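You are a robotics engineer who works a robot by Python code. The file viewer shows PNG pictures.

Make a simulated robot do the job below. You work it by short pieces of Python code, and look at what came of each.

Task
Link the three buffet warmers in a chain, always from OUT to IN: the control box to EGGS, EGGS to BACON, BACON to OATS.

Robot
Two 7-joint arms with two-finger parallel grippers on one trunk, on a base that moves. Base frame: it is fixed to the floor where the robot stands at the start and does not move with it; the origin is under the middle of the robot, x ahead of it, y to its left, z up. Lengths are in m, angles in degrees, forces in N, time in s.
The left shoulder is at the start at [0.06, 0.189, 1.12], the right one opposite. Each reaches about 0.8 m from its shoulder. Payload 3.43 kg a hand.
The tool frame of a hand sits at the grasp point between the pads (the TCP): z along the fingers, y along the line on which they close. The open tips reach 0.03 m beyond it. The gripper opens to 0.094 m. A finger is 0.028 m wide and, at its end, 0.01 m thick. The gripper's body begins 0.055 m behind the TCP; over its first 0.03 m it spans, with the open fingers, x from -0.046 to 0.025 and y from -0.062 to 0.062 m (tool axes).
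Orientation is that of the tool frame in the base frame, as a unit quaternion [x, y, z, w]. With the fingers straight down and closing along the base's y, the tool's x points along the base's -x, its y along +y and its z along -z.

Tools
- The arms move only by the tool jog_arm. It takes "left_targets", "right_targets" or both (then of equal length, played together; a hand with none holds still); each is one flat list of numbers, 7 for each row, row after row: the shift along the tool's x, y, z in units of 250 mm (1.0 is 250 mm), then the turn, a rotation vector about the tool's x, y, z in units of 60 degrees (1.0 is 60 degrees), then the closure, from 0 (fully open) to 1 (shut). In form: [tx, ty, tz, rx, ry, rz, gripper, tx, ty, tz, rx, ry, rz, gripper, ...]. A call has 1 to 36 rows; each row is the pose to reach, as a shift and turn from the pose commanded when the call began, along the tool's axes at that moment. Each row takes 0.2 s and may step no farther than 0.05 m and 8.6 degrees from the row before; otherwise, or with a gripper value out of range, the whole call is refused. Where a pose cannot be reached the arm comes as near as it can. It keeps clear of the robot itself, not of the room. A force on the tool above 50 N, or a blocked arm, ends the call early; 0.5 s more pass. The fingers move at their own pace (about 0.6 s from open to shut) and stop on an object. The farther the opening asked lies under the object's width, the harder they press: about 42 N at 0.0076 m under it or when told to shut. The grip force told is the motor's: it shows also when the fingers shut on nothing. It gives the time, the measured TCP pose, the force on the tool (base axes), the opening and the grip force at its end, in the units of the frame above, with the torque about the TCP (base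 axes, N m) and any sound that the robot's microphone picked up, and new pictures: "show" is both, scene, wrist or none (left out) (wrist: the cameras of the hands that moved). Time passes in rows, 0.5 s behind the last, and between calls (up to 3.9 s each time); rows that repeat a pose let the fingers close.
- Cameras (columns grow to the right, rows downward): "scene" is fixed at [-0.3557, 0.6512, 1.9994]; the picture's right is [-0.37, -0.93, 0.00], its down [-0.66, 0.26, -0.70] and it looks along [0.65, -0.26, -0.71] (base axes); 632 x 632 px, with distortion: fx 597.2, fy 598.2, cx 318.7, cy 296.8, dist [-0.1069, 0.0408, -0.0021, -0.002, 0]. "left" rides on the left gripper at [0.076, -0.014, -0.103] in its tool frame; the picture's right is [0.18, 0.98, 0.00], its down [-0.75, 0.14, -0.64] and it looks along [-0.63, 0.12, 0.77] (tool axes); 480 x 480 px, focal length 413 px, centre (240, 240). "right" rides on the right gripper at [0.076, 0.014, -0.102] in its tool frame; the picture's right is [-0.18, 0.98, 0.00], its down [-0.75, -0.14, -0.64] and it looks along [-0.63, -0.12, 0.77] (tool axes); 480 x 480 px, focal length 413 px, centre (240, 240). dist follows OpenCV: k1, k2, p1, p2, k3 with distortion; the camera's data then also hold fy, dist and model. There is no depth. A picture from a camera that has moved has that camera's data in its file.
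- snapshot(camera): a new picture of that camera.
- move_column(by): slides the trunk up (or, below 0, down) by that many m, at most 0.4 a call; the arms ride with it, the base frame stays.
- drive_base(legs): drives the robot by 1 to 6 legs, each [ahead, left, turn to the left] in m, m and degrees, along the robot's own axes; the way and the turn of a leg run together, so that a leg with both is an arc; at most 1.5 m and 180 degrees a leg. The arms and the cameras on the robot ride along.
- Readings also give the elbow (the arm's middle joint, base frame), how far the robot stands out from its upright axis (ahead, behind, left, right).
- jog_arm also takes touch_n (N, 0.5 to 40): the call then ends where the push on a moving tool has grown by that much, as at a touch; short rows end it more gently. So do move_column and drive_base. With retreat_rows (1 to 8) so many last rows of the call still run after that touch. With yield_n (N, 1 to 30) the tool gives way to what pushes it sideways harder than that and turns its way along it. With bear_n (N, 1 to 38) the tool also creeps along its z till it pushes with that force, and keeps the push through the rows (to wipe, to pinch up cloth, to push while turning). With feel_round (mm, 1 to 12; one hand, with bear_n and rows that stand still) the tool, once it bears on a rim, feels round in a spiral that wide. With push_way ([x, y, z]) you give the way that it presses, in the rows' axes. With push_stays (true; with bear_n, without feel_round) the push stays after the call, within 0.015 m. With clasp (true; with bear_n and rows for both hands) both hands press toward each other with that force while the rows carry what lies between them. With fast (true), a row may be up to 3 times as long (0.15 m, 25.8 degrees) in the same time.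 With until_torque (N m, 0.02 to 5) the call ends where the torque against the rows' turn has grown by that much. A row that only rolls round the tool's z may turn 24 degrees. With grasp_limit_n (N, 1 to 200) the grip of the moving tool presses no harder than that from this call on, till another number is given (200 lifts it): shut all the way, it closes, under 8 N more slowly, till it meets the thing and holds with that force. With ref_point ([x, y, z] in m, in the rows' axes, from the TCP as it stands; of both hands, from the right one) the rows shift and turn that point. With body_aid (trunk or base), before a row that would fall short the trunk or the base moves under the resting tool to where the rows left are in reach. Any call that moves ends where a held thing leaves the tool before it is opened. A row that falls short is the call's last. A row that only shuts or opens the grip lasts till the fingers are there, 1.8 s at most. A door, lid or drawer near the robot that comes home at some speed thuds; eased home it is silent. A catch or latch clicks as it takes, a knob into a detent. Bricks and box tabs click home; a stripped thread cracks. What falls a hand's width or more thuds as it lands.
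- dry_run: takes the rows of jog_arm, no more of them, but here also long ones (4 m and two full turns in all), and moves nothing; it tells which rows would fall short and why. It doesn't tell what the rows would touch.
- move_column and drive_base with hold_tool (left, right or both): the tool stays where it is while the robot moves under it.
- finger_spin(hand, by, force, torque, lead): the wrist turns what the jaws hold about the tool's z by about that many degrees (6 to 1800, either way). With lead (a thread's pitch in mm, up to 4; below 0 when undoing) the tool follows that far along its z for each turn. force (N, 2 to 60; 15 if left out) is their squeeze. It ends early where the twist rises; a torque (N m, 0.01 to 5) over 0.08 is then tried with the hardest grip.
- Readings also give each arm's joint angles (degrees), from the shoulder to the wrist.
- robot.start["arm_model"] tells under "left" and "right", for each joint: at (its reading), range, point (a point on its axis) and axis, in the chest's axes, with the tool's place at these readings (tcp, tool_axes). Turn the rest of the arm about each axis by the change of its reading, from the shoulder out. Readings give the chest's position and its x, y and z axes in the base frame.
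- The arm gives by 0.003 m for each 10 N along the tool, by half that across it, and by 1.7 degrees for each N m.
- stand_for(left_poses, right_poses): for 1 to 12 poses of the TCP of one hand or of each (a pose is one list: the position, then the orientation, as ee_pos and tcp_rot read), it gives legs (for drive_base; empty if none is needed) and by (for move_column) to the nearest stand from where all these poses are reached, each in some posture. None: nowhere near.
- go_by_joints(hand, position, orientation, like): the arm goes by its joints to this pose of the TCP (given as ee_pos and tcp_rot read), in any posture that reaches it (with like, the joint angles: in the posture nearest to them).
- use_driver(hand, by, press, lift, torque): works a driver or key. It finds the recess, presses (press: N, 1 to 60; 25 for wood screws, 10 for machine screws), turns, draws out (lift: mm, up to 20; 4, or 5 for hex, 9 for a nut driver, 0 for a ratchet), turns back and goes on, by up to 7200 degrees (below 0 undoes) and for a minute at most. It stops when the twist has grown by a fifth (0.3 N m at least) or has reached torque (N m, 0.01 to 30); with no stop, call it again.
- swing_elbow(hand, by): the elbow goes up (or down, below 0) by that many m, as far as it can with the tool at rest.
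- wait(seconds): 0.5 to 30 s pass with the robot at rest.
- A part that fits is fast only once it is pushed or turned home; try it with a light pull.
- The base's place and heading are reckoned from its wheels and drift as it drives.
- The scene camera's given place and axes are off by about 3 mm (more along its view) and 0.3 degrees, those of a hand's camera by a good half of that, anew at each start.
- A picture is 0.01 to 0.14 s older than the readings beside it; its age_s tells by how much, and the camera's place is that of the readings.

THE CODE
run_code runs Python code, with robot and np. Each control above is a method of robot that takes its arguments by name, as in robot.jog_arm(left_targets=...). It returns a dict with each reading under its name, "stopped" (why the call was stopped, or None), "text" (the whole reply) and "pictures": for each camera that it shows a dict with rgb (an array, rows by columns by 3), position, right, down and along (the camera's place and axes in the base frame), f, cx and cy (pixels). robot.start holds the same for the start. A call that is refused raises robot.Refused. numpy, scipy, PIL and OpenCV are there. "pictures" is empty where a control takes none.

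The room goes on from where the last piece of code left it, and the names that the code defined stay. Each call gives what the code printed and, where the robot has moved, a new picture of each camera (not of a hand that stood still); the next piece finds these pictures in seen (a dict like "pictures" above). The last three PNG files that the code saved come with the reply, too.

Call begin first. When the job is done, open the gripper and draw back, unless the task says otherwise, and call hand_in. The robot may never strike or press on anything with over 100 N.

Request:
begin()

```text
The code runs in /workdir/runs/start0.
t: 0.0
left_ee_pos: [0.1422, 0.4378, 1.0442]
left_tcp_rot: [0.001, 1.0, -0.001, 0.001]
left_wrist_force: [0.6, -0.5, -1.2]
left_moment: [-0.05, 0.02, 0.0]
left_width: 0.0939
left_grip_force: 0.0
left_joint angles: [71.6, -0.8, 9.9, 129.5, 0.0, 41.4, -71.6]
left_elbow: [0.0746, 0.2446, 1.4285]
right_ee_pos: [0.4071, -0.2766, 0.9729]
right_tcp_rot: [0.001, 1.0, 0.0, 0.0]
right_wrist_force: [-0.4, -0.1, 0.2]
right_moment: [0.02, 0.0, -0.01]
right_width: 0.094
right_grip_force: 0.1
right_joint angles: [14.3, 18.8, 17.2, 108.7, 0.0, 35.3, -14.3]
right_elbow: [0.2285, -0.2302, 1.3779]
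trunk travel left (down, up): [-0.692, 0.298]
robot x, y, heading: [0.0008, 0.0006, -0.1]
stands out: [0.457, 0.23, 0.5, 0.339]
chest position: [0.0003, -0.0002, 1.1205]
chest axes: [[1.0, 0.0, -0.0007], [0.0, 1.0, -0.0003], [0.0007, 0.0003, 1.0]]
at 0 s; pictures: scene, right, left
```

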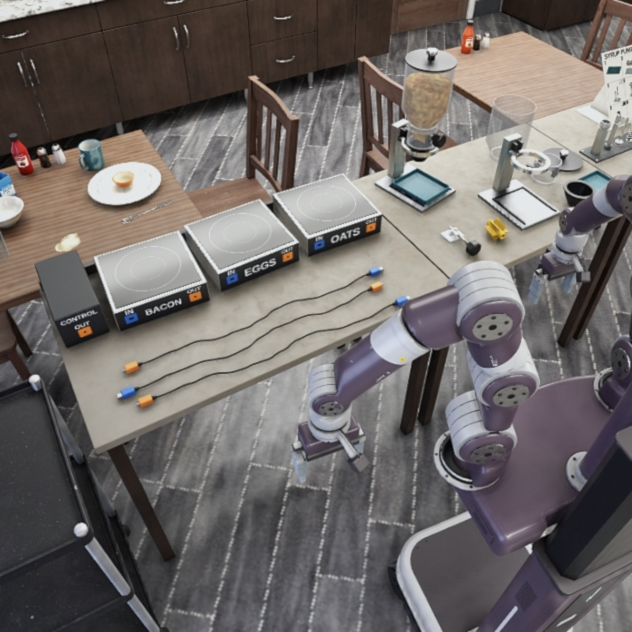

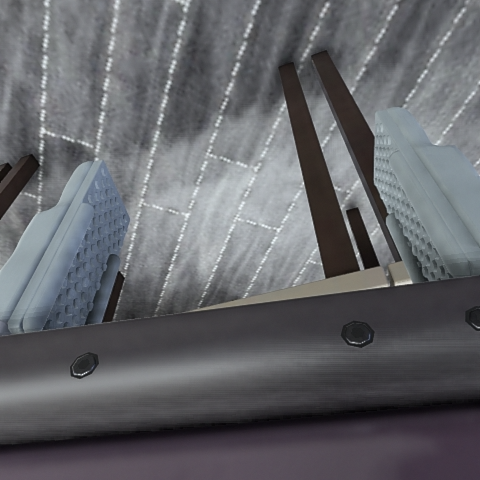

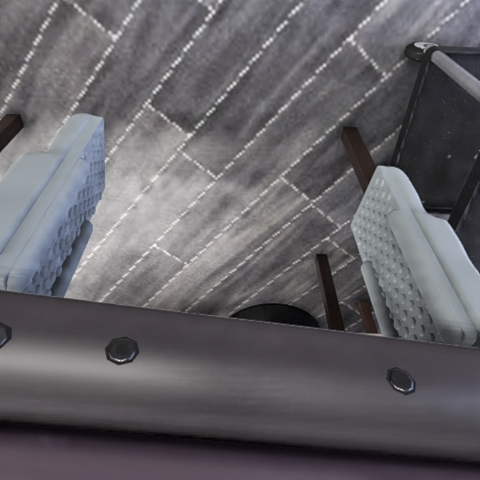

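```python
from PIL import Image
import cv2
s=robot.start
print(s.keys())
p=s['pictures']['scene']
print({k:v for k,v in p.items() if k!='rgb'})
print({k:v for k,v in s['pictures']['left'].items() if k!='rgb'})
print(s['arm_model'])
im=Image.fromarray(p['rgb'])
im.crop((20,160,430,460)).resize((1640,1200),Image.LANCZOS).save('a.png')
```

```text
dict_keys(['stopped', 'text', 't', 'left_ee_pos', 'left_tcp_rot', 'left_wrist_force', 'left_moment', 'left_width', 'left_grip_force', 'left_joint angles', 'left_elbow', 'right_ee_pos', 'right_tcp_rot', 'right_wrist_force', 'right_moment', 'right_width', 'right_grip_force', 'right_joint angles', 'right_elbow', 'trunk travel left (down, up)', 'robot x, y, heading', 'stands out', 'chest position', 'chest axes', 'pictures', 'arm_model'])
{'position': array([-0.3557,  0.6512,  1.9994]), 'right': array([-0.3655, -0.9308,  0.    ]), 'down': array([-0.6632,  0.2604, -0.7017]), 'along': array([ 0.6531, -0.2564, -0.7125]), 'f': 597.2, 'cx': 318.7, 'cy': 296.8, 'fy': 598.2, 'dist': array([-0.1069,  0.0408, -0.0021, -0.002 ,  0.    ]), 'model': 'radial', 'age_s': 0.077}
{'position': array([0.0669, 0.4234, 1.146 ]), 'right': array([-0.1859,  0.9826,  0.0011]), 'down': array([0.7539, 0.1419, 0.6414]), 'along': array([ 0.6301,  0.12  , -0.7672]), 'f': 412.8, 'cx': 240.0, 'cy': 240.0, 'age_s': 0.024}
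{'left': {'at': [71.62, -0.83, 9.94, 129.47, 0.0, 41.41, -71.61], 'range': [[-129.0, 129.0], [-18.0, 155.0], [-26.0, 95.0], [2.0, 147.0], [-164.0, 164.0], [-115.0, 55.0], [-172.0, 172.0]], 'point': [[0.0593, 0.1885, -0.0995], [0.0592, 0.1885, 0.0005], [0.0584, 0.1863, 0.1592], [0.077, 0.2426, 0.3105], [0.1033, 0.3216, 0.2686], [0.1418, 0.4371, 0.1307], [0.1418, 0.4371, 0.0607]], 'axis': [[-0.0007, -0.0003, 1.0], [-0.949, 0.3154, -0.0006], [-0.949, 0.3154, -0.0006], [-0.949, 0.3154, -0.0006], [-0.2091, -0.628, 0.7496], [-0.9489, 0.3154, -0.0005], [-0.0007, -0.0004, 1.0]], 'slides': [False, False, False, False, False, False, False], 'tcp': [0.1419, 0.4372, -0.0743], 'tool_axes': [[-1.0, 0.0, -0.0007], [0.0, 1.0, 0.0004], [0.0007, 0.0004, -1.0]]}, 'right': {'at': [14.32, 18.81, 17.17, 108.67, -0.01, 35.35, -14.32], 'range': [[-129.0, 129.0], [-18.0, 155.0], [-26.0, 95.0], [2.0, 147.0], [-164.0, 164.0], [-115.0, 55.0], [-172.0, 172.0]], 'point': [[0.0593, -0.1891, -0.0996], [0.0592, -0.1892, 0.0004], [0.1087, -0.2019, 0.1507], [0.2262, -0.2319, 0.2589], [0.3022, -0.2513, 0.2084], [0.4054, -0.2776, 0.0584], [0.4054, -0.2776, -0.0116]], 'axis': [[0.0007, 0.0003, -1.0], [0.2474, 0.9689, 0.0005], [0.2474, 0.9689, 0.0005], [0.2474, 0.9689, 0.0005], [0.5612, -0.1429, -0.8153], [0.2473, 0.9689, 0.0004], [0.0008, 0.0002, -1.0]], 'slides': [False, False, False, False, False, False, False], 'tcp': [0.4055, -0.2775, -0.1466], 'tool_axes': [[-1.0, 0.0001, -0.0008], [0.0001, 1.0, 0.0002], [0.0008, 0.0002, -1.0]]}}
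at 0 s; pictures: a.png
```

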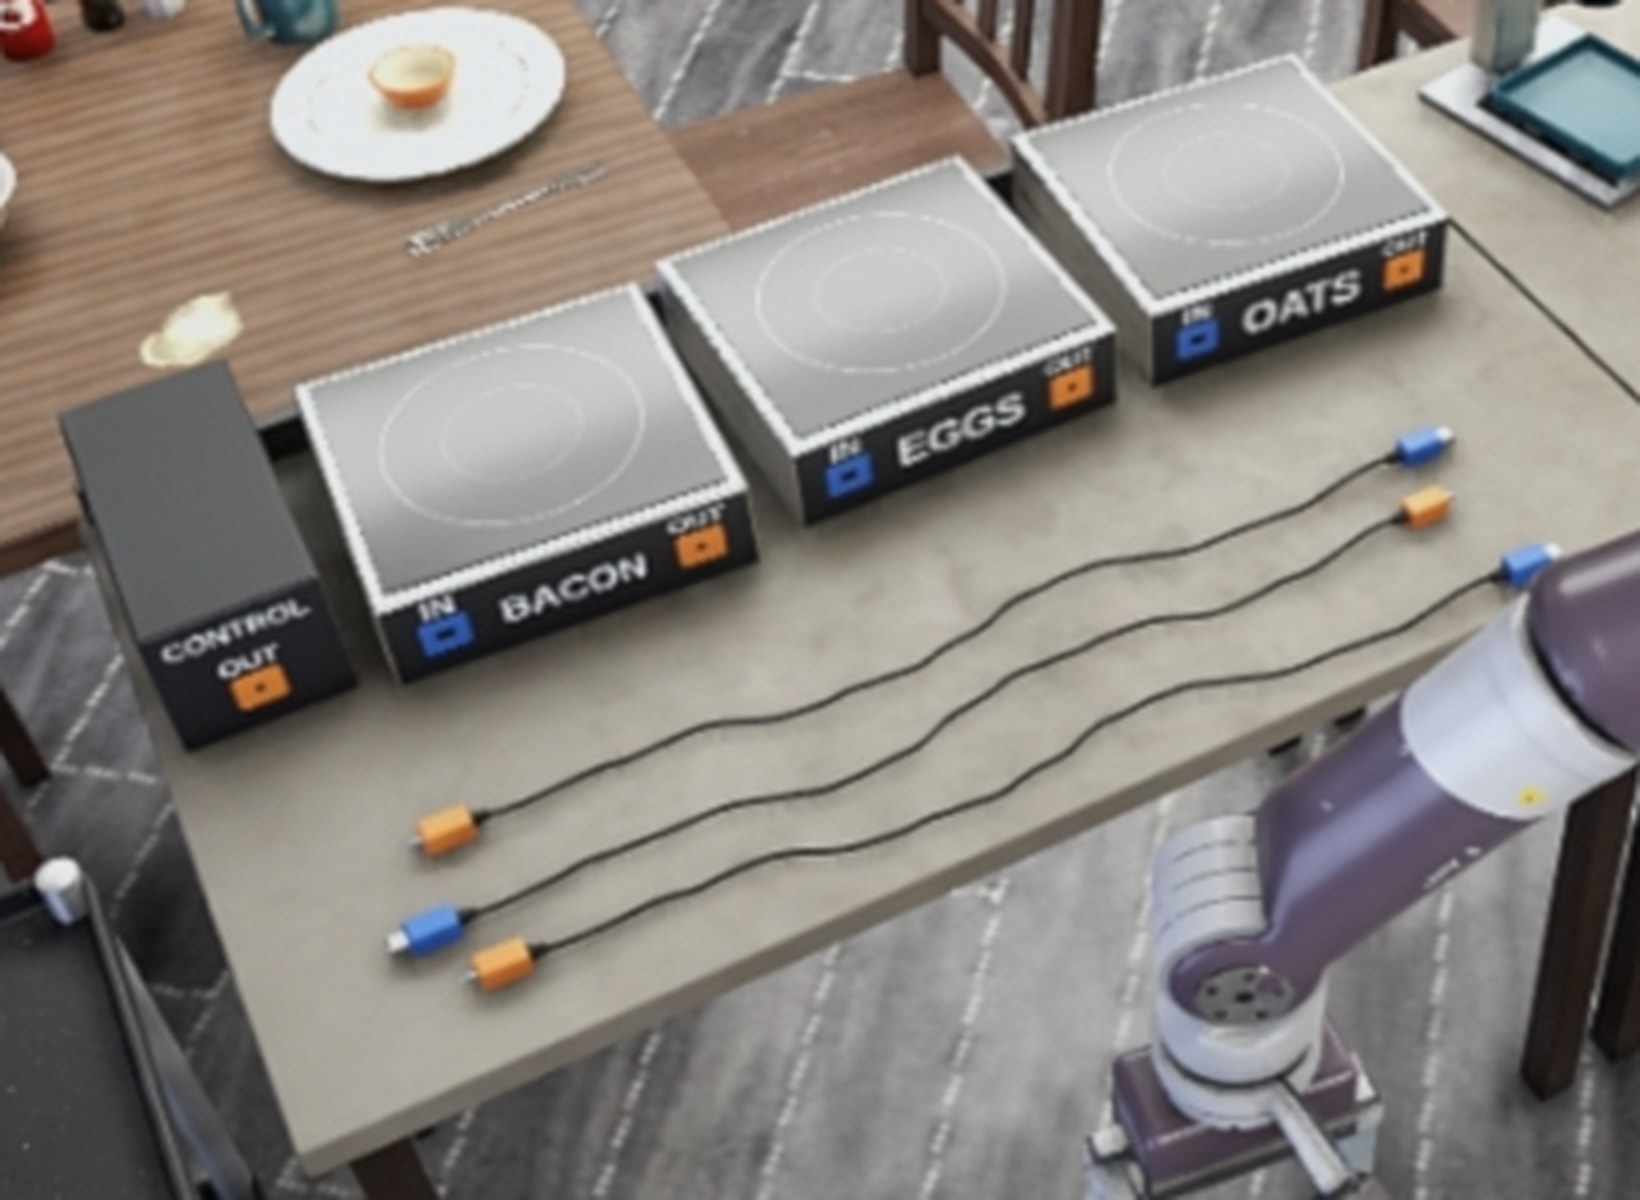

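```python
from scipy.spatial.transform import Rotation as R
np.set_printoptions(precision=4,suppress=True,linewidth=150)
def ray(p,u,v):
    if 'dist' in p and p['dist'] is not None:
        K=np.array([[p['f'],0,p['cx']],[0,p.get('fy',p['f']),p['cy']],[0,0,1]])
        x,y=cv2.undistortPoints(np.array([[[u,v]]],float),K,np.array(p['dist']))[0,0]
    else:
        x=(u-p['cx'])/p['f'];y=(v-p['cy'])/p['f']
    d=np.array(p['right'])*x+np.array(p['down'])*y+np.array(p['along'])
    return np.array(p['position']),d/np.linalg.norm(d)
def onz(p,u,v,z):
    o,d=ray(p,u,v); return o+d*(z-o[2])/d[2]
def proj(p,X):
    X=np.array(X,float)-p['position']
    c=np.array([X@p['right'],X@p['down'],X@p['along']])
    x,y=c[0]/c[2],c[1]/c[2]
    if 'dist' in p and p['dist'] is not None:
        k1,k2,p1,p2,k3=p['dist'];r2=x*x+y*y
        f=1+k1*r2+k2*r2*r2+k3*r2**3
        x,y=x*f+2*p1*x*y+p2*(r2+2*x*x),y*f+p1*(r2+2*y*y)+2*p2*x*y
    return np.array([p['cx']+p['f']*x,p['cy']+p.get('fy',p['f'])*y])
def tri(obs):
    A=np.zeros((3,3));b=np.zeros(3)
    rs=[ray(*o) for o in obs]
    for o,d in rs:
        M=np.eye(3)-np.outer(d,d);A+=M;b+=M@o
    X=np.linalg.solve(A,b)
    return X,[float(np.linalg.norm(np.cross(X-o,d))) for o,d in rs]
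S0=p
def c2(u,v): return (20+u/4-0.5+0.125,160+v/4-0.5+0.125)
pts={'tabFL':(305,1160),'tabFR~':(1500,625),'ctlBL':(190,748),'ctlBR':(355,685),'bacL':(402,682),'bacR':(757,560),'eggL':(805,525),'eggR':(1115,402),'oatL':(1153,385),'oatR':(1443,285),
'o1':(447,832),'b1':(1422,447),'b2':(430,930),'o2':(1427,507),'o3':(503,965),'b3':(1527,565)}
for z in (0.72,0.76,0.85,0.9):
    print(z)
    for k,v in pts.items(): print('  ',k,onz(p,*c2(*v),z))
print(onz(p,168,558,0),onz(p,408,433,0),onz(p,425,424,0))
```

```text
0.72
   tabFL [0.5282 0.888  0.72  ]
   tabFR~ [0.6631 0.0128 0.72  ]
   ctlBL [0.8921 0.9238 0.72  ]
   ctlBR [0.9096 0.8045 0.72  ]
   bacL [0.9002 0.7719 0.72  ]
   bacR [0.9262 0.5019 0.72  ]
   eggL [0.9492 0.4586 0.72  ]
   eggR [0.9939 0.1912 0.72  ]
   oatL [1.0019 0.1557 0.72  ]
   oatR [ 1.0314 -0.1175  0.72  ]
   o1 [0.7514 0.7633 0.72  ]
   b1 [ 0.8564 -0.0152  0.72  ]
   b2 [0.6737 0.7874 0.72  ]
   o2 [0.7941 0.01   0.72  ]
   o3 [0.6288 0.7469 0.72  ]
   b3 [ 0.7105 -0.0334  0.72  ]
0.76
   tabFL [0.5005 0.8806 0.76  ]
   tabFR~ [0.6313 0.0328 0.76  ]
   ctlBL [0.8531 0.9153 0.76  ]
   ctlBR [0.8701 0.7997 0.76  ]
   bacL [0.8609 0.7681 0.76  ]
   bacR [0.8862 0.5066 0.76  ]
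   eggL [0.9084 0.4646 0.76  ]
   eggR [0.9517 0.2056 0.76  ]
   oatL [0.9594 0.1712 0.76  ]
   oatR [ 0.988  -0.0935  0.76  ]
   o1 [0.7168 0.7598 0.76  ]
   b1 [0.8185 0.0057 0.76  ]
   b2 [0.6415 0.7831 0.76  ]
   o2 [0.7581 0.03   0.76  ]
   o3 [0.598  0.7439 0.76  ]
   b3 [ 0.6772 -0.012   0.76  ]
0.85
   tabFL [0.4384 0.8639 0.85  ]
   tabFR~ [0.5596 0.0777 0.85  ]
   ctlBL [0.7653 0.8961 0.85  ]
   ctlBR [0.7811 0.7889 0.85  ]
   bacL [0.7726 0.7597 0.85  ]
   bacR [0.796  0.5171 0.85  ]
   eggL [0.8166 0.4782 0.85  ]
   eggR [0.8567 0.238  0.85  ]
   oatL [0.8639 0.2061 0.85  ]
   oatR [ 0.8905 -0.0394  0.85  ]
   o1 [0.6389 0.7519 0.85  ]
   b1 [0.7332 0.0525 0.85  ]
   b2 [0.5691 0.7735 0.85  ]
   o2 [0.6772 0.0751 0.85  ]
   o3 [0.5288 0.7372 0.85  ]
   b3 [0.6022 0.0361 0.85  ]
0.9
   tabFL [0.4038 0.8547 0.9   ]
   tabFR~ [0.5198 0.1026 0.9   ]
   ctlBL [0.7165 0.8854 0.9   ]
   ctlBR [0.7316 0.7829 0.9   ]
   bacL [0.7235 0.7549 0.9   ]
   bacR [0.7459 0.5229 0.9   ]
   eggL [0.7656 0.4857 0.9   ]
   eggR [0.804  0.2559 0.9   ]
   oatL [0.8109 0.2254 0.9   ]
   oatR [ 0.8363 -0.0094  0.9   ]
   o1 [0.5956 0.7476 0.9   ]
   b1 [0.6858 0.0786 0.9   ]
   b2 [0.5288 0.7682 0.9   ]
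   o2 [0.6323 0.1002 0.9   ]
   o3 [0.4903 0.7335 0.9   ]
   b3 [0.5605 0.0629 0.9   ]
[0.5193 0.8484 0.    ] [ 0.6632 -0.1202  0.    ] [ 0.6745 -0.2009  0.    ]
at 0 s; pictures: none, as the robot has not moved
```

```python
for z in (0.7,0.8,0.9,1.0):
    print(z,'cart',onz(p,82,530,z),onz(p,35,380,z))
print('cart foot',onz(p,155,628,0.1),onz(p,155,628,0.3))
for z in (0.1,0.2,0.3): print('base',onz(p,400,565,z),onz(p,420,532,z),onz(p,465,515,z))
for z in (0.9,0.95,1.0): print('chest',onz(p,440,460,z),onz(p,500,552,z))
im.crop((0,320,632,632)).resize((1580,780),Image.LANCZOS).save('a.png')
```

```text
0.7 cart [0.3429 0.9496 0.7   ] [0.8207 1.0239 0.7   ]
0.8 cart [0.2892 0.9266 0.8   ] [0.7302 0.9952 0.8   ]
0.9 cart [0.2354 0.9037 0.9   ] [0.6396 0.9665 0.9   ]
1.0 cart [0.1816 0.8807 1.    ] [0.5491 0.9378 1.    ]
cart foot [0.281  0.9204 0.1   ] [0.214  0.8921 0.3   ]
base [0.1883 0.1616 0.1   ] [0.2608 0.0528 0.1   ] [ 0.2554 -0.1142  0.1   ]
base [0.1596 0.1874 0.2   ] [0.2284 0.0843 0.2   ] [ 0.2232 -0.0739  0.2   ]
base [0.131  0.2131 0.3   ] [0.1959 0.1158 0.3   ] [ 0.191  -0.0336  0.3   ]
chest [0.122 0.195 0.9  ] [-0.091   0.1845  0.9   ]
chest [0.1002 0.2158 0.95  ] [-0.1031  0.2058  0.95  ]
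chest [0.0785 0.2365 1.    ] [-0.1151  0.227   1.    ]
at 0 s; pictures: a.png
```

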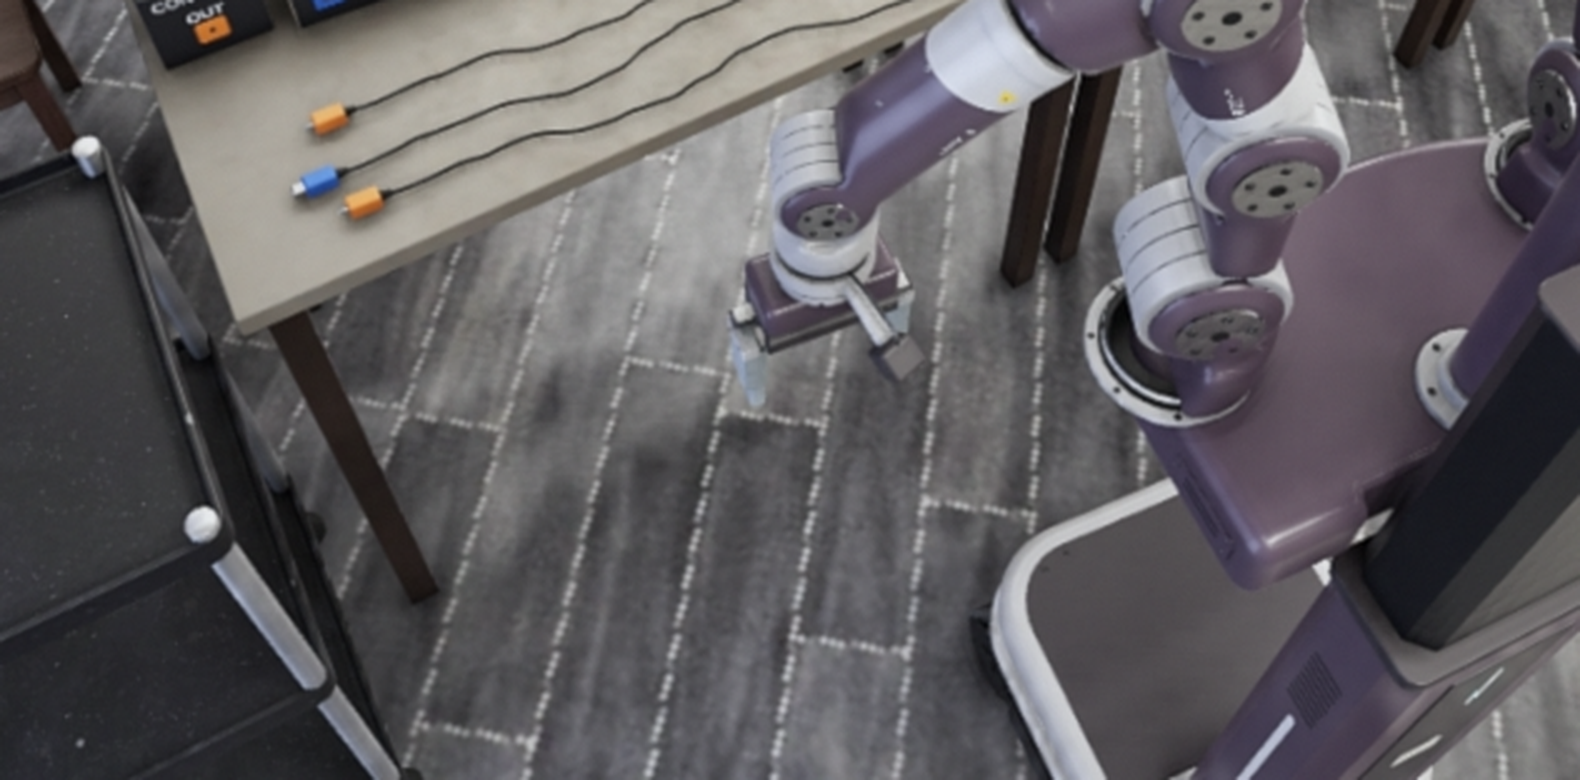

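```python
from scipy.optimize import least_squares
from scipy.spatial.transform import Slerp
ST={'r':s}
GR={'left':0.0,'right':0.0}
def upd(r):
    if 'left_ee_pos' in r: ST['r']=r
    return r
def pose(h):
    r=ST['r']; return np.array(r[h+'_ee_pos']),R.from_quat(r[h+'_tcp_rot'])
def brief(r,hs=('left','right')):
    print('t',r.get('t'),'stopped:',r.get('stopped'))
    for h in hs:
        P=np.array(r[h+'_ee_pos']);Q=R.from_quat(r[h+'_tcp_rot'])
        print(' ',h,P,'ypr',ypr(Q).round(1),'F',r[h+'_wrist_force'],'M',r[h+'_moment'],'w',r[h+'_width'],'g',r[h+'_grip_force'],'q',r[h+'_joint angles'])
    for l in r['text'].split('\n'):
        if 'sound' in l.lower() or 'click' in l.lower() or 'short' in l.lower() or 'thud' in l.lower(): print('  !',l)
R0=R.from_quat([0,1,0,0])
def ori(yaw,pitch=0,roll=0):
    # yaw: heading of tool -x ; pitch: fingers tipped toward heading ; roll about heading
    return R.from_euler('z',yaw,degrees=True)*R.from_euler('x',roll,degrees=True)*R.from_euler('y',-pitch,degrees=True)*R0
def ypr(Q):
    e=(Q*R0.inv()).as_euler('ZXY',degrees=True); return np.array([e[0],-e[2],e[1]])
def rows_for(h,wps,step=0.04,rstep=7.5,grip=None,nmin=1):
    P0,Q0=pose(h); rows=[];Pa,Qa=P0,Q0
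    g=GR[h] if grip is None else grip
    for Pb,Qb in wps:
        Pb=np.array(Pb,float); Qb=Qa if Qb is None else Qb
        rv=(Qa.inv()*Qb).as_rotvec()
        n=int(max(nmin,np.ceil(np.linalg.norm(Pb-Pa)/step),np.ceil(np.degrees(np.linalg.norm(rv))/rstep)))
        for i in range(1,n+1):
            P=Pa+(Pb-Pa)*i/n;Q=Qa*R.from_rotvec(rv*i/n)
            rows.append(list(Q0.inv().apply(P-P0)/0.25)+list(np.degrees((Q0.inv()*Q).as_rotvec())/60)+[g])
        Pa,Qa=Pb,Qb
    return rows
def flat(rows): return [float(x) for r in rows for x in r]
def path(h,wps,step=0.04,rstep=7.5,grip=None,hold=0,show='none',quiet=False,**kw):
    rows=rows_for(h,wps,step,rstep,grip); rows+= [rows[-1]]*hold
    assert len(rows)<=36,len(rows)
    r=upd(robot.jog_arm(**{h+'_targets':flat(rows)},show=show,**kw))
    if grip is not None: GR[h]=grip
    if not quiet: brief(r,(h,))
    return r
def move(h,P,Q=None,**kw): return path(h,[(P,Q)],**kw)
def dry(h,wps):
    rows=rows_for(h,wps,0.1,20)
    return robot.dry_run(**{h+'_targets':flat(rows)})['text']
def grip(h,g,n=1,**kw):
    r=upd(robot.jog_arm(**{h+'_targets':[0,0,0,0,0,0,g]*n},show='none',**kw));GR[h]=g;brief(r,(h,));return r
AM=s['arm_model']
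def fk(h,q,pts=False):
    m=AM[h];Rm=np.eye(3);t=np.zeros(3);out=[]
    for i in range(7):
        a=np.array(m['axis'][i]);a/=np.linalg.norm(a);c=np.array(m['point'][i])
        out.append(Rm@c+t)
        Ri=R.from_rotvec(a*np.radians(q[i]-m['at'][i])).as_matrix()
        t=t+Rm@(c-Ri@c);Rm=Rm@Ri
    P=Rm@np.array(m['tcp'])+t;Q=Rm@np.array(m['tool_axes']).T
    return (P,Q,out) if pts else (P,Q)
def ik(h,P,Q,chest,hd,q0):
    Rc=R.from_euler('z',hd,degrees=True);Pl=Rc.inv().apply(np.array(P)-chest);Ql=(Rc.inv()*Q).as_matrix()
    lo,hi=np.array(AM[h]['range']).T
    q0=np.clip(q0,lo+2.1,hi-2.1)
    def f(q):
        a,b=fk(h,q);return np.r_[(a-Pl)*1000,np.degrees(R.from_matrix(b.T@Ql).as_rotvec())*3,(q-q0)*0.003]
    o=least_squares(f,q0,bounds=(lo+2,hi-2));return o.x.round(0),round(float(np.linalg.norm(o.fun[:6])),1)
for bx in (0.2,0.28):
  ch=np.array([bx,0.38,1.12]);print(bx)
  for h,P,y in [('left',(0.72,0.76,0.77),98),('left',(0.6,0.74,0.77),98),('left',(0.83,0.85,0.8),8),('left',(0.84,0.73,0.8),6),('left',(0.86,0.55,0.8),6),('right',(0.82,0.0,0.77),-80),('right',(0.68,-0.01,0.77),-80),('right',(0.89,0.43,0.8),9),('right',(0.92,0.24,0.8),9),('right',(0.94,0.14,0.8),6)]:
    print(h,P,y,[ik(h,P,ori(y,pp),ch,8.7,np.array([0,40,30,70,0,30,0.])) for pp in (0,30)])
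```

```text
0.2
left (0.72, 0.76, 0.77) 98 [(array([12., 71., 18., 47.,  0., 45., 77.]), 0.0), (array([  1.,  68.,  33.,  34., -40.,  51., 116.]), 0.0)]
left (0.6, 0.74, 0.77) 98 [(array([15., 45., 39., 75.,  0., 21., 74.]), 0.0), (array([  1.,  33.,  78.,  39., -50.,  41., 130.]), 0.0)]
left (0.83, 0.85, 0.8) 8 [(array([ 16.,  98., -12.,  28.,   0.,  53., -17.]), 51.5), (array([ 19.,  85.,   8.,  29.,  19.,  31., -34.]), 0.0)]
left (0.84, 0.73, 0.8) 6 [(array([  6.,  94., -12.,  35.,   0.,  53.,  -8.]), 34.3), (array([  7.,  69.,  23.,  40.,  16.,  18., -24.]), 0.0)]
left (0.86, 0.55, 0.8) 6 [(array([-11.,  94., -12.,  35.,   0.,  53.,   8.]), 35.0), (array([-13.,  70.,  22.,  40., -16.,  19.,  23.]), 0.0)]
right (0.82, 0.0, 0.77) -80 [(array([ 29.,  93., -12.,  45.,  -0.,  53.,  59.]), 5.5), (array([ 20.,  72.,  30.,  29., -41.,  45.,  98.]), 0.0)]
right (0.68, -0.01, 0.77) -80 [(array([37., 52., 33., 66., -0., 28., 52.]), 0.0), (array([ 25.,  32.,  88.,  25., -54.,  34., 109.]), 0.0)]
right (0.89, 0.43, 0.8) 9 [(array([-12.,  96., -12.,  32.,  -0.,  53.,  12.]), 42.6), (array([-14.,  76.,  17.,  36., -18.,  23.,  28.]), 0.0)]
right (0.92, 0.24, 0.8) 9 [(array([  5.,  95., -12.,  34.,  -0.,  53.,  -6.]), 36.8), (array([  6.,  71.,  20.,  41.,  11.,  18., -16.]), 0.0)]
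right (0.94, 0.14, 0.8) 6 [(array([ 14.,  97., -12.,  29.,  -0.,  53., -11.]), 49.0), (array([ 16.,  81.,  11.,  33.,  15.,  27., -25.]), 0.0)]
0.28
left (0.72, 0.76, 0.77) 98 [(array([16., 53., 32., 66.,  0., 29., 74.]), 0.0), (array([  2.,  45.,  63.,  38., -47.,  43., 125.]), 0.0)]
left (0.6, 0.74, 0.77) 98 [(array([21., 36., 47., 88.,  0., 10., 68.]), 0.0), (array([  3.,  50.,  29., 103.,  83., -30.,   3.]), 0.0)]
left (0.83, 0.85, 0.8) 8 [(array([ 19.,  90., -12.,  46.,   0.,  53., -20.]), 13.8), (array([ 23.,  55.,  48.,  32.,  35.,  21., -54.]), 0.0)]
left (0.84, 0.73, 0.8) 6 [(array([  8.,  76.,   9.,  42.,   0.,  53., -10.]), 0.0), (array([ 10.,  42.,  64.,  34.,  30.,  13., -40.]), 0.0)]
left (0.86, 0.55, 0.8) 6 [(array([-11.,  74.,  12.,  41.,   0.,  53.,   9.]), 0.0), (array([-13.,  42.,  63.,  35., -28.,  11.,  37.]), 0.0)]
right (0.82, 0.0, 0.77) -80 [(array([33., 63., 24., 55., -0., 38., 56.]), 0.0), (array([ 22.,  47.,  65.,  29., -50.,  37., 107.]), 0.0)]
right (0.68, -0.01, 0.77) -80 [(array([43., 41., 42., 80., -0., 17., 46.]), 0.0), (array([ 29.,  17.,  93.,  49., -79.,  26., 134.]), 0.0)]
right (0.89, 0.43, 0.8) 9 [(array([-15.,  88., -12.,  50.,  -0.,  53.,  15.]), 5.7), (array([-18.,  48.,  57.,  32., -32.,  16.,  47.]), 0.0)]
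right (0.92, 0.24, 0.8) 9 [(array([ 5., 78.,  4., 45., -0., 53., -5.]), 0.0), (array([  6.,  44.,  57.,  41.,  22.,   8., -27.]), 0.0)]
right (0.94, 0.14, 0.8) 6 [(array([ 15.,  88., -12.,  48.,  -0.,  53., -12.]), 8.3), (array([ 17.,  50.,  53.,  35.,  29.,  15., -42.]), 0.0)]
at 0 s; pictures: none, as the robot has not moved
```

```python
r=upd(robot.drive_base(legs=[[0.10,0.37,0],[0,0,8.7],[0.16,0,0]]))
print(r['text'])
```

```text
t: 4.5
left_ee_pos: [0.334, 0.8479, 1.0442]
left_tcp_rot: [-0.073, 0.997, 0.0, -0.002]
left_wrist_force: [0.1, 1.4, -0.4]
left_moment: [0.02, -0.01, 0.03]
left_width: 0.0939
left_grip_force: 0.1
left_joint angles: [71.5, -0.8, 10.0, 129.4, -0.1, 41.4, -71.4]
left_elbow: [0.2952, 0.6481, 1.4316]
right_ee_pos: [0.6984, 0.1791, 0.9725]
right_tcp_rot: [-0.073, 0.997, 0.001, -0.002]
right_wrist_force: [0.0, -0.3, 0.7]
right_moment: [-0.01, 0.04, 0.0]
right_width: 0.094
right_grip_force: 0.0
right_joint angles: [14.3, 18.9, 17.2, 108.6, -0.1, 35.4, -14.3]
right_elbow: [0.5125, 0.1967, 1.3779]
trunk travel left (down, up): [-0.692, 0.298]
robot x, y, heading: [0.2555, 0.3918, 8.6]
stands out: [0.459, 0.255, 0.5, 0.339]
chest position: [0.2572, 0.3944, 1.1195]
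chest axes: [[0.9893, 0.146, -0.0019], [-0.146, 0.9893, -0.0003], [0.0018, 0.0006, 1.0]]
at 4 s; pictures: scene, right, left
```

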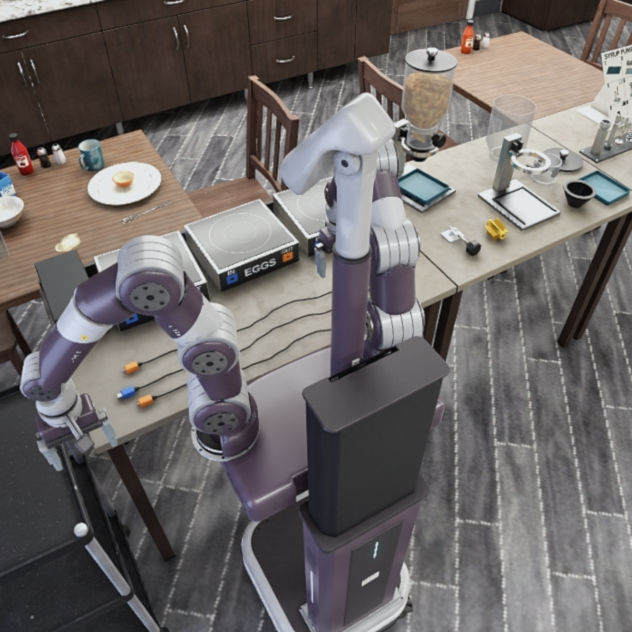

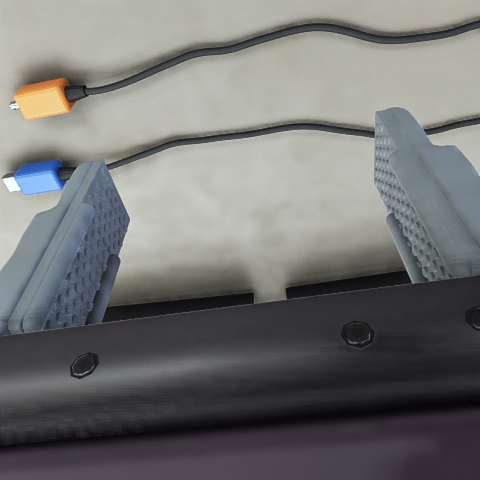

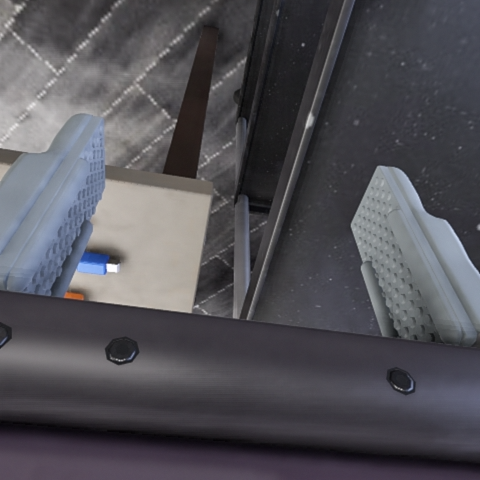

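```python
PIC={}
PIC['r0']=seen['right']
def snap(h,name=None):
    r=robot.snapshot(camera=h); upd(r); pp=r['pictures'][h]
    if name: PIC[name]=pp
    return pp
def save(pp,fn,box=None,sc=2,rot=False):
    im=Image.fromarray(pp['rgb'])
    if box: im=im.crop(box)
    im=im.resize((int(im.width*sc),int(im.height*sc)),Image.BICUBIC)
    if rot: im=im.rotate(180)
    im.save(fn)
move('left',(0.62,0.76,0.97),ori(8.6,0),hold=2)
save(snap('left','l0'),'a.png')
move('left',(0.72,0.78,0.93),ori(8.6,25),hold=2)
save(snap('left','l1'),'b.png')
```

```text
t 6.6 stopped: None
  left [0.6177 0.7603 0.9703] ypr [ 8.4 -0.2  0. ] F [0.0, -1.0, -0.2] M [-0.02, 0.02, -0.03] w 0.0939 g 0.1 q [18.8, 23.0, 13.2, 107.6, -0.1, 36.2, -18.7]
t 8.8 stopped: None
  left [0.7225 0.7801 0.9316] ypr [ 8.9 25.4 -0. ] F [0.6, 0.8, 0.7] M [-0.01, 0.01, 0.01] w 0.0939 g 0.0 q [18.8, 24.6, 29.9, 93.2, 44.6, 11.1, -60.6]
at 9 s; pictures: scene, left, a.png, b.png
```

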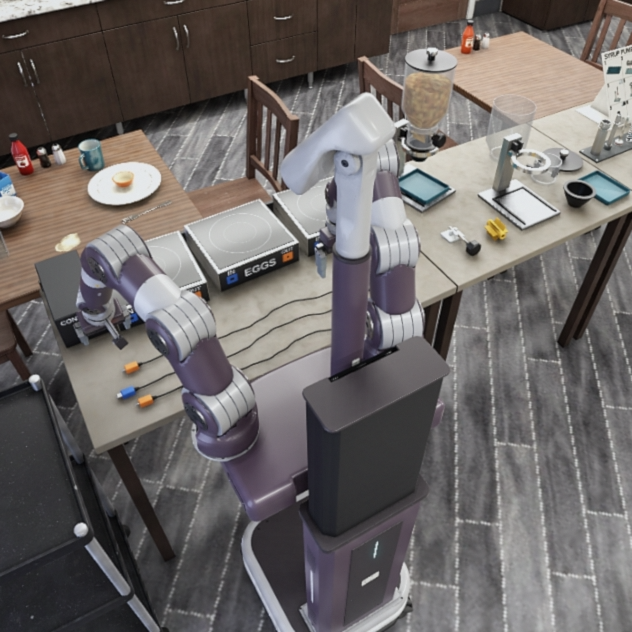

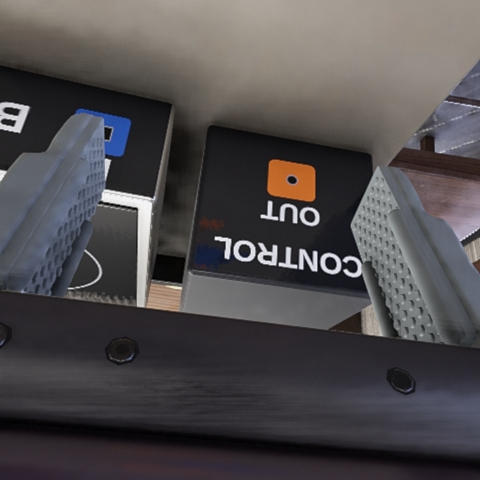

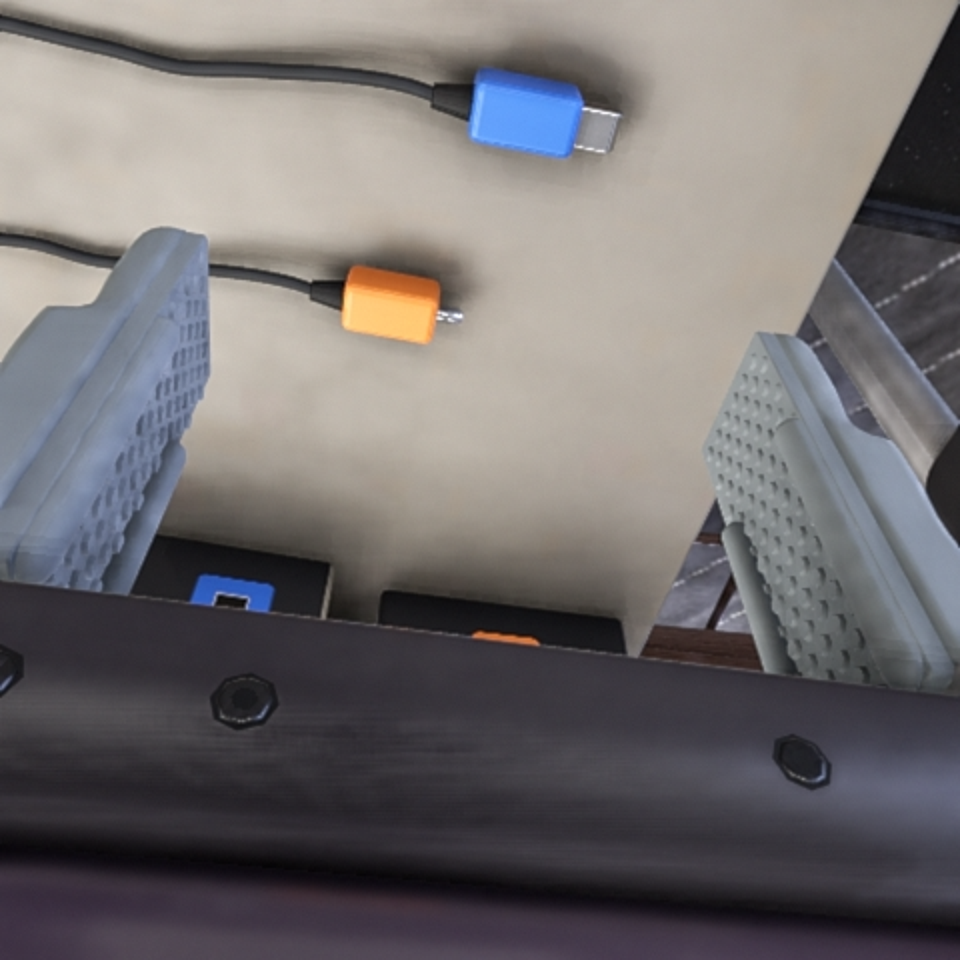

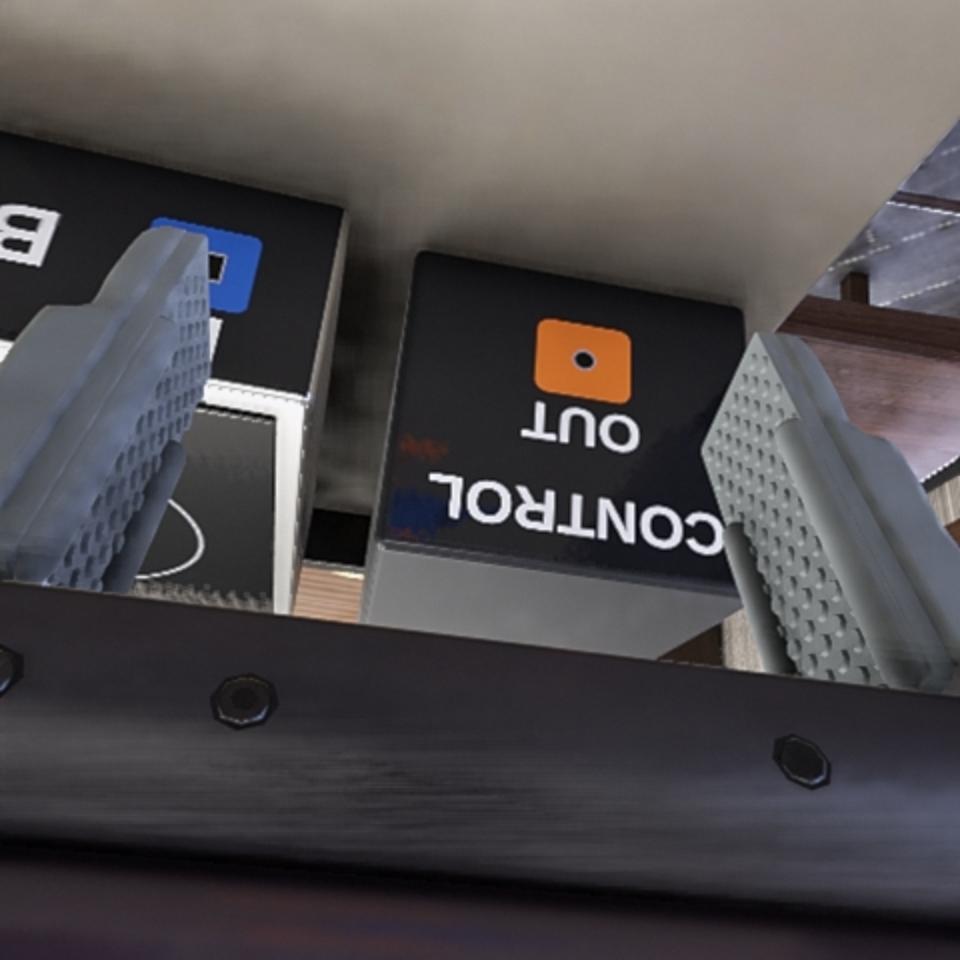

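```python
def h2(u,v,sc=2,box=(0,0)): return (box[0]+(u+0.5)/sc-0.5, box[1]+(v+0.5)/sc-0.5)
print('ctl hole',tri([(PIC['l1'],*h2(584,360)),(S0,*c2(260,688))]))
print('ctl BR',tri([(PIC['l1'],*h2(417,251)),(S0,*c2(355,685)),(PIC['l0'],*h2(381,590))]))
print('ctl BR',tri([(PIC['l1'],*h2(417,251)),(PIC['l0'],*h2(381,590))]))
print('bac BL',tri([(PIC['l1'],*h2(345,208)),(PIC['l0'],*h2(331,563))]))
print('bac BL',tri([(PIC['l1'],*h2(345,208)),(S0,*c2(402,682))]))
print('bac TL',tri([(PIC['l1'],*h2(308,400)),(S0,*c2(380,608))]))
print('ctl TR',tri([(PIC['l1'],*h2(380,545)),(S0,*c2(317,578))]))
print('o1',tri([(PIC['l0'],*h2(391,305)),(S0,*c2(447,830))]))
print('b2',tri([(PIC['l0'],*h2(526,113)),(S0,*c2(430,929))]))
print('o2',tri([(PIC['r0'],44,99),(S0,*c2(1427,507))]))
print('b1',tri([(PIC['r0'],41,177),(S0,*c2(1422,447))]))
```

```text
ctl hole (array([0.8291, 0.85  , 0.8272]), [0.0043074375246579324, 0.0043074375246578])
ctl BR (array([0.8462, 0.7905, 0.7896]), [0.0033213850749951456, 0.007060424442350323, 0.003781837042943811])
ctl BR (array([0.863 , 0.7901, 0.7772]), [6.998560968961184e-05, 6.998560968961039e-05])
bac BL (array([0.8443, 0.76  , 0.7839]), [0.0006835575979827919, 0.000683557597982821])
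bac BL (array([0.7767, 0.7584, 0.8445]), [0.0019262541203842935, 0.0019262541203842645])
bac TL (array([0.8142, 0.7597, 0.8788]), [0.0013114543888390164, 0.0013114543888387274])
ctl TR (array([0.8215, 0.7886, 0.9127]), [0.0037927430678798353, 0.0037927430678801276])
o1 (array([0.699 , 0.7547, 0.7826]), [0.0028474301718588828, 0.002847430171858891])
b2 (array([0.6135, 0.7767, 0.7952]), [0.0025425254687820417, 0.0025425254687822195])
o2 (array([0.7232, 0.0478, 0.7997]), [0.0018775315479519566, 0.0018775315479519282])
b1 (array([0.7838, 0.0234, 0.7978]), [0.001721946273356825, 0.0017219462733568986])
at 9 s; pictures: none, as the robot has not moved
```

```python
def mont(names,fn,cols=3):
    ims=[PIC[n]['rgb'] for n in names]
    while len(ims)%cols: ims.append(np.zeros_like(ims[0]))
    Image.fromarray(np.vstack([np.hstack(ims[i:i+cols]) for i in range(0,len(ims),cols)])).save(fn)
POS={}
def view(h,name,P,Q):
    r=move(h,P,Q,hold=3,quiet=True)
    if r['stopped']: print('STOP',r['text']);raise Exception('stopped')
    snap(h,name);POS[name]=pose(h)
    print(name,POS[name][0],ypr(POS[name][1]).round(1),ST['r'][h+'_joint angles'])
view('left','l2',(0.77,0.84,0.87),ori(8.6,25))
view('left','l3',(0.77,0.80,0.87),ori(30,25))
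view('left','l4',(0.77,0.76,0.87),ori(5,25))
view('left','l5',(0.77,0.78,0.87),ori(-20,25))
view('left','l6',(0.77,0.70,0.87),ori(20,25))
view('left','l7',(0.79,0.73,0.89),ori(6,5))
mont(['l2','l3','l4','l5','l6','l7'],'a.png')
```

```text
l2 [0.7682 0.8421 0.8699] [ 8.7 24.9  0.1] [22.8, 45.9, 22.6, 75.8, 37.2, 15.4, -56.8]
l3 [0.7687 0.799  0.8696] [29.7 24.9 -0.3] [13.8, 49.2, 10.6, 90.6, -32.7, 5.4, 39.5]
l4 [0.771  0.759  0.8707] [ 5.1 25.   0.2] [13.8, 43.6, 16.1, 90.6, 52.1, 8.9, -67.4]
l5 [0.7699 0.7808 0.8684] [-20.2  24.9   0.1] [20.4, 45.8, 19.3, 79.6, 47.1, 25.8, -90.2]
l6 [0.7704 0.6987 0.8737] [20.2 25.4 -0.2] [2.8, 53.7, -8.4, 110.6, 73.2, -3.8, -65.0]
l7 [0.7742 0.7073 0.8764] [16.7 20.8  0.9] [4.1, 51.6, -3.1, 102.5, 164.2, -8.5, -160.8]
at 19 s; pictures: scene, left, a.png
```

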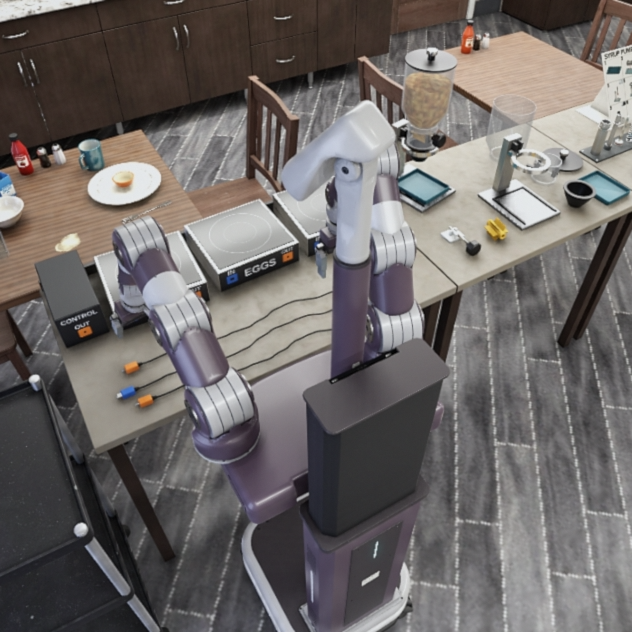

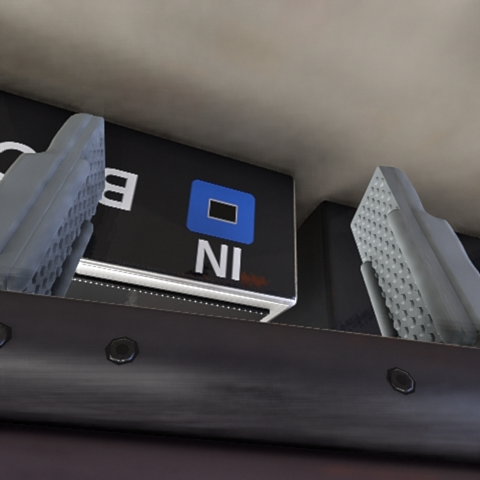

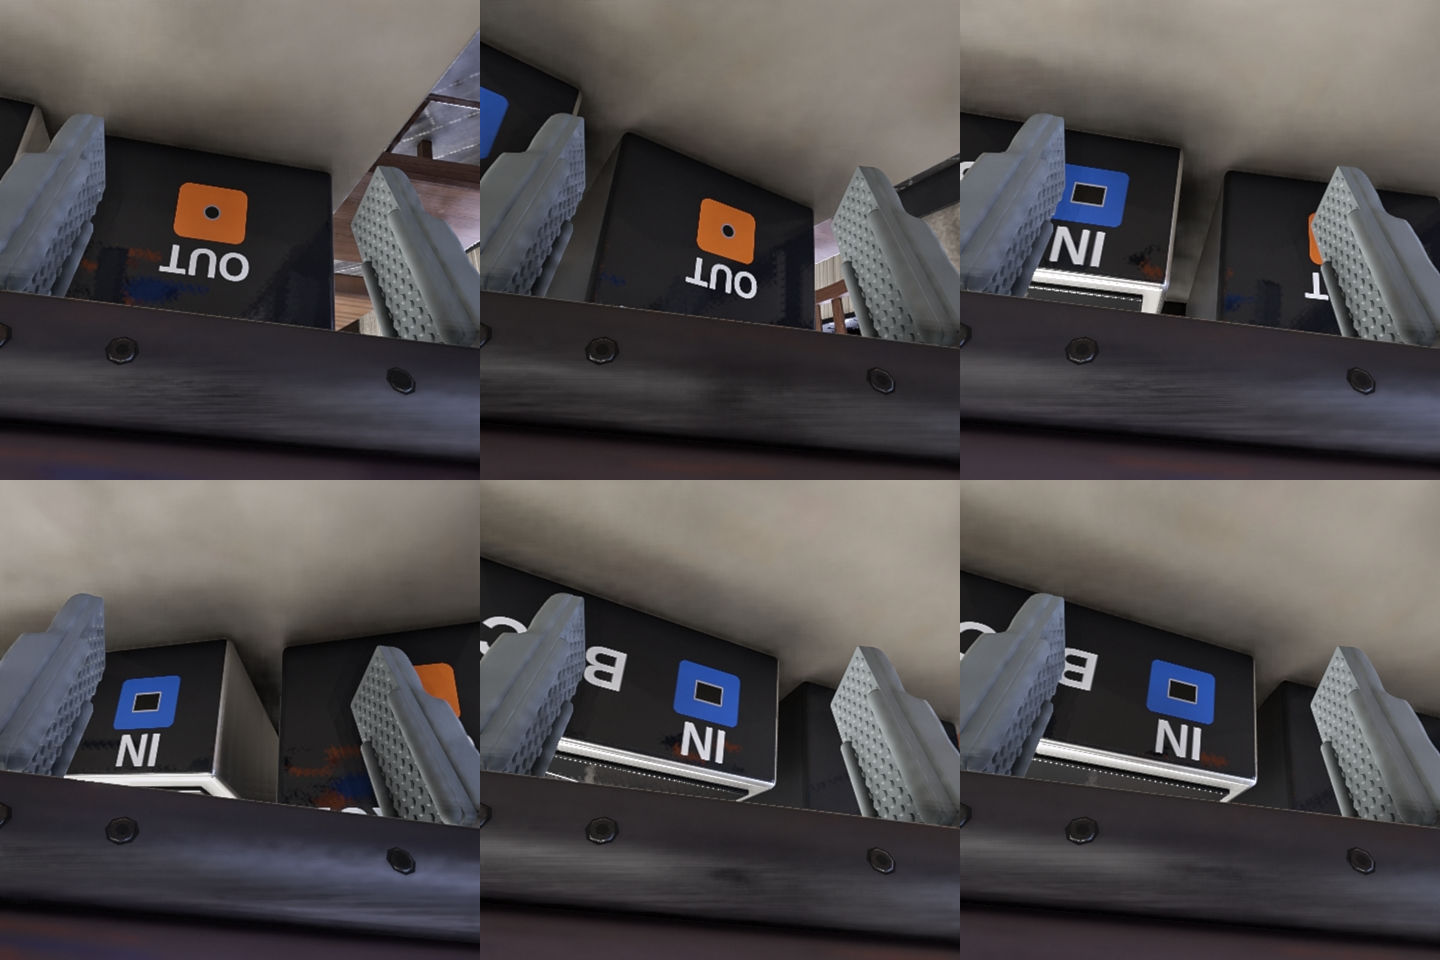

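```python
P,Q=pose('left')
move('left',P+[-0.04,0,0.07])
def CH(): 
    r=ST['r'];a=r['chest axes'];return np.array(r['chest position']),np.degrees(np.arctan2(a[0][1],a[0][0]))
def gj(h,P,Q,q0=(0,35,45,55,0,30,0)):
    q,e=ik(h,P,Q,*CH(),np.array(q0,float));print('like',q,e)
    r=upd(robot.go_by_joints(hand=h,position=[float(x) for x in P],orientation=[float(x) for x in Q.as_quat()],like=[float(x) for x in q]));brief(r,(h,));return r
gj('left',(0.74,0.72,0.95),ori(6,0))
print(ST['r']['text'])
```

```text
t 20.3 stopped: None
  left [0.7644 0.7069 0.8984] ypr [16.7 20.6  1.3] F [-0.1, -0.8, -0.7] M [-0.02, 0.04, 0.03] w 0.0939 g 0.0 q [4.4, 47.9, -4.3, 106.4, 164.2, -9.8, -161.1]
  ! left hand out of reach, approached as far as the arm can: row 2 (row 2: joint 5 at its end (1 is at the shoulder); short by 0.026 m and 0.0 degrees)
like [  8.  29.  34.  64.   0.  53. -10.] 0.0
t 23.8 stopped: None
  left [0.7407 0.7204 0.9521] ypr [6.  0.  0.2] F [0.8, 0.2, 2.5] M [-0.02, 0.04, -0.01] w 0.0939 g 0.0 q [7.6, 31.0, 27.6, 69.1, -0.2, 52.1, -9.9]
t: 23.8
left_ee_pos: [0.7407, 0.7204, 0.9521]
left_tcp_rot: [-0.052, 0.999, 0.002, 0.0]
left_wrist_force: [0.8, 0.2, 2.5]
left_moment: [-0.02, 0.04, -0.01]
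left_width: 0.0939
left_grip_force: 0.0
left_joint angles: [7.6, 31.0, 27.6, 69.1, -0.2, 52.1, -9.9]
left_elbow: [0.5132, 0.6537, 1.2956]
right_ee_pos: [0.6996, 0.179, 0.9728]
right_tcp_rot: [-0.073, 0.997, 0.001, -0.001]
right_wrist_force: [-1.0, 0.2, 1.0]
right_moment: [-0.01, -0.01, 0.03]
right_width: 0.094
right_grip_force: 0.1
right_joint angles: [14.4, 27.2, -2.8, 119.6, 0.0, 35.8, -14.3]
right_elbow: [0.5113, 0.2008, 1.3766]
trunk travel left (down, up): [-0.679, 0.311]
robot x, y, heading: [0.2554, 0.3917, 8.6]
stands out: [0.576, 0.255, 0.314, 0.34]
chest position: [0.2563, 0.3937, 1.1064]
chest axes: [[0.9893, 0.146, -0.002], [-0.146, 0.9893, 0.0], [0.002, 0.0003, 1.0]]
at 24 s; pictures: scene, left
```

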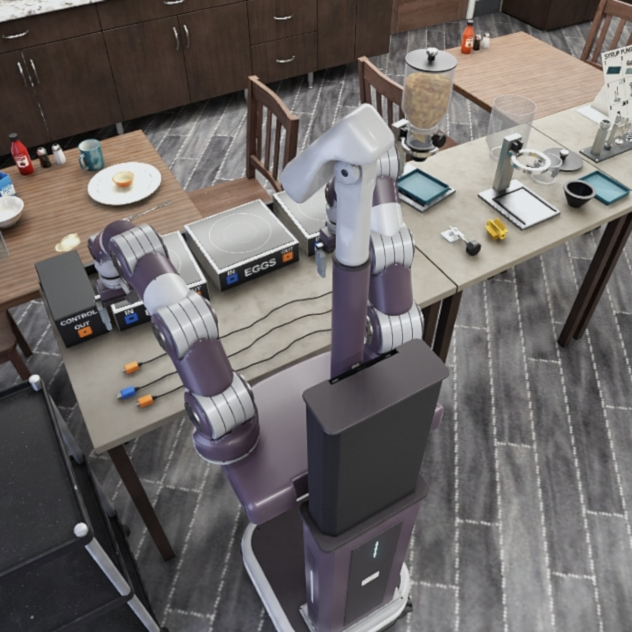

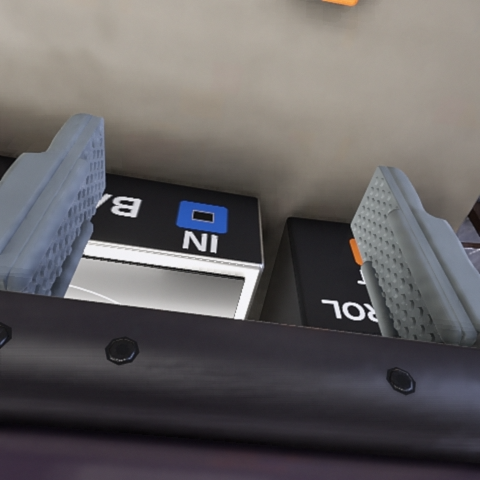

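```python
snap('left','l8');POS['l8']=pose('left')
view('left','l9',(0.79,0.73,0.86),ori(6,3))
view('left','l10',(0.80,0.57,0.86),ori(-15,5))
view('left','l11',(0.81,0.54,0.85),ori(6,3))
view('left','l12',(0.80,0.50,0.87),ori(30,8))
view('left','l13',(0.83,0.45,0.87),ori(5,8))
view('left','l14',(0.83,0.48,0.87),ori(-20,8))
mont(['l9','l10','l11','l12','l13','l14'],'a.png')
```

```text
l9 [0.7883 0.7281 0.8593] [ 6.   3.  -0.3] [7.4, 49.4, 26.1, 55.7, 1.2, 45.8, -10.6]
l10 [0.802  0.5711 0.8604] [-15.    5.2   0.1] [-10.1, 46.2, 28.4, 59.2, 1.6, 41.1, -14.4]
l11 [0.8103 0.5395 0.8504] [5.9 2.9 0.2] [-14.1, 51.8, 25.1, 54.3, -0.8, 45.9, 12.2]
l12 [0.7994 0.4995 0.8687] [30.1  7.9 -0.2] [-20.3, 45.3, 28.5, 59.2, -7.8, 41.1, 47.7]
l13 [0.8306 0.4493 0.8687] [5.1 7.6 0.2] [-23.9, 55.5, 21.0, 48.9, -3.9, 47.4, 22.9]
l14 [0.8207 0.4774 0.8698] [-19.2   7.7  -0.2] [-19.4, 51.4, 23.8, 53.6, 2.1, 43.7, -9.6]
at 33 s; pictures: scene, left, a.png
```

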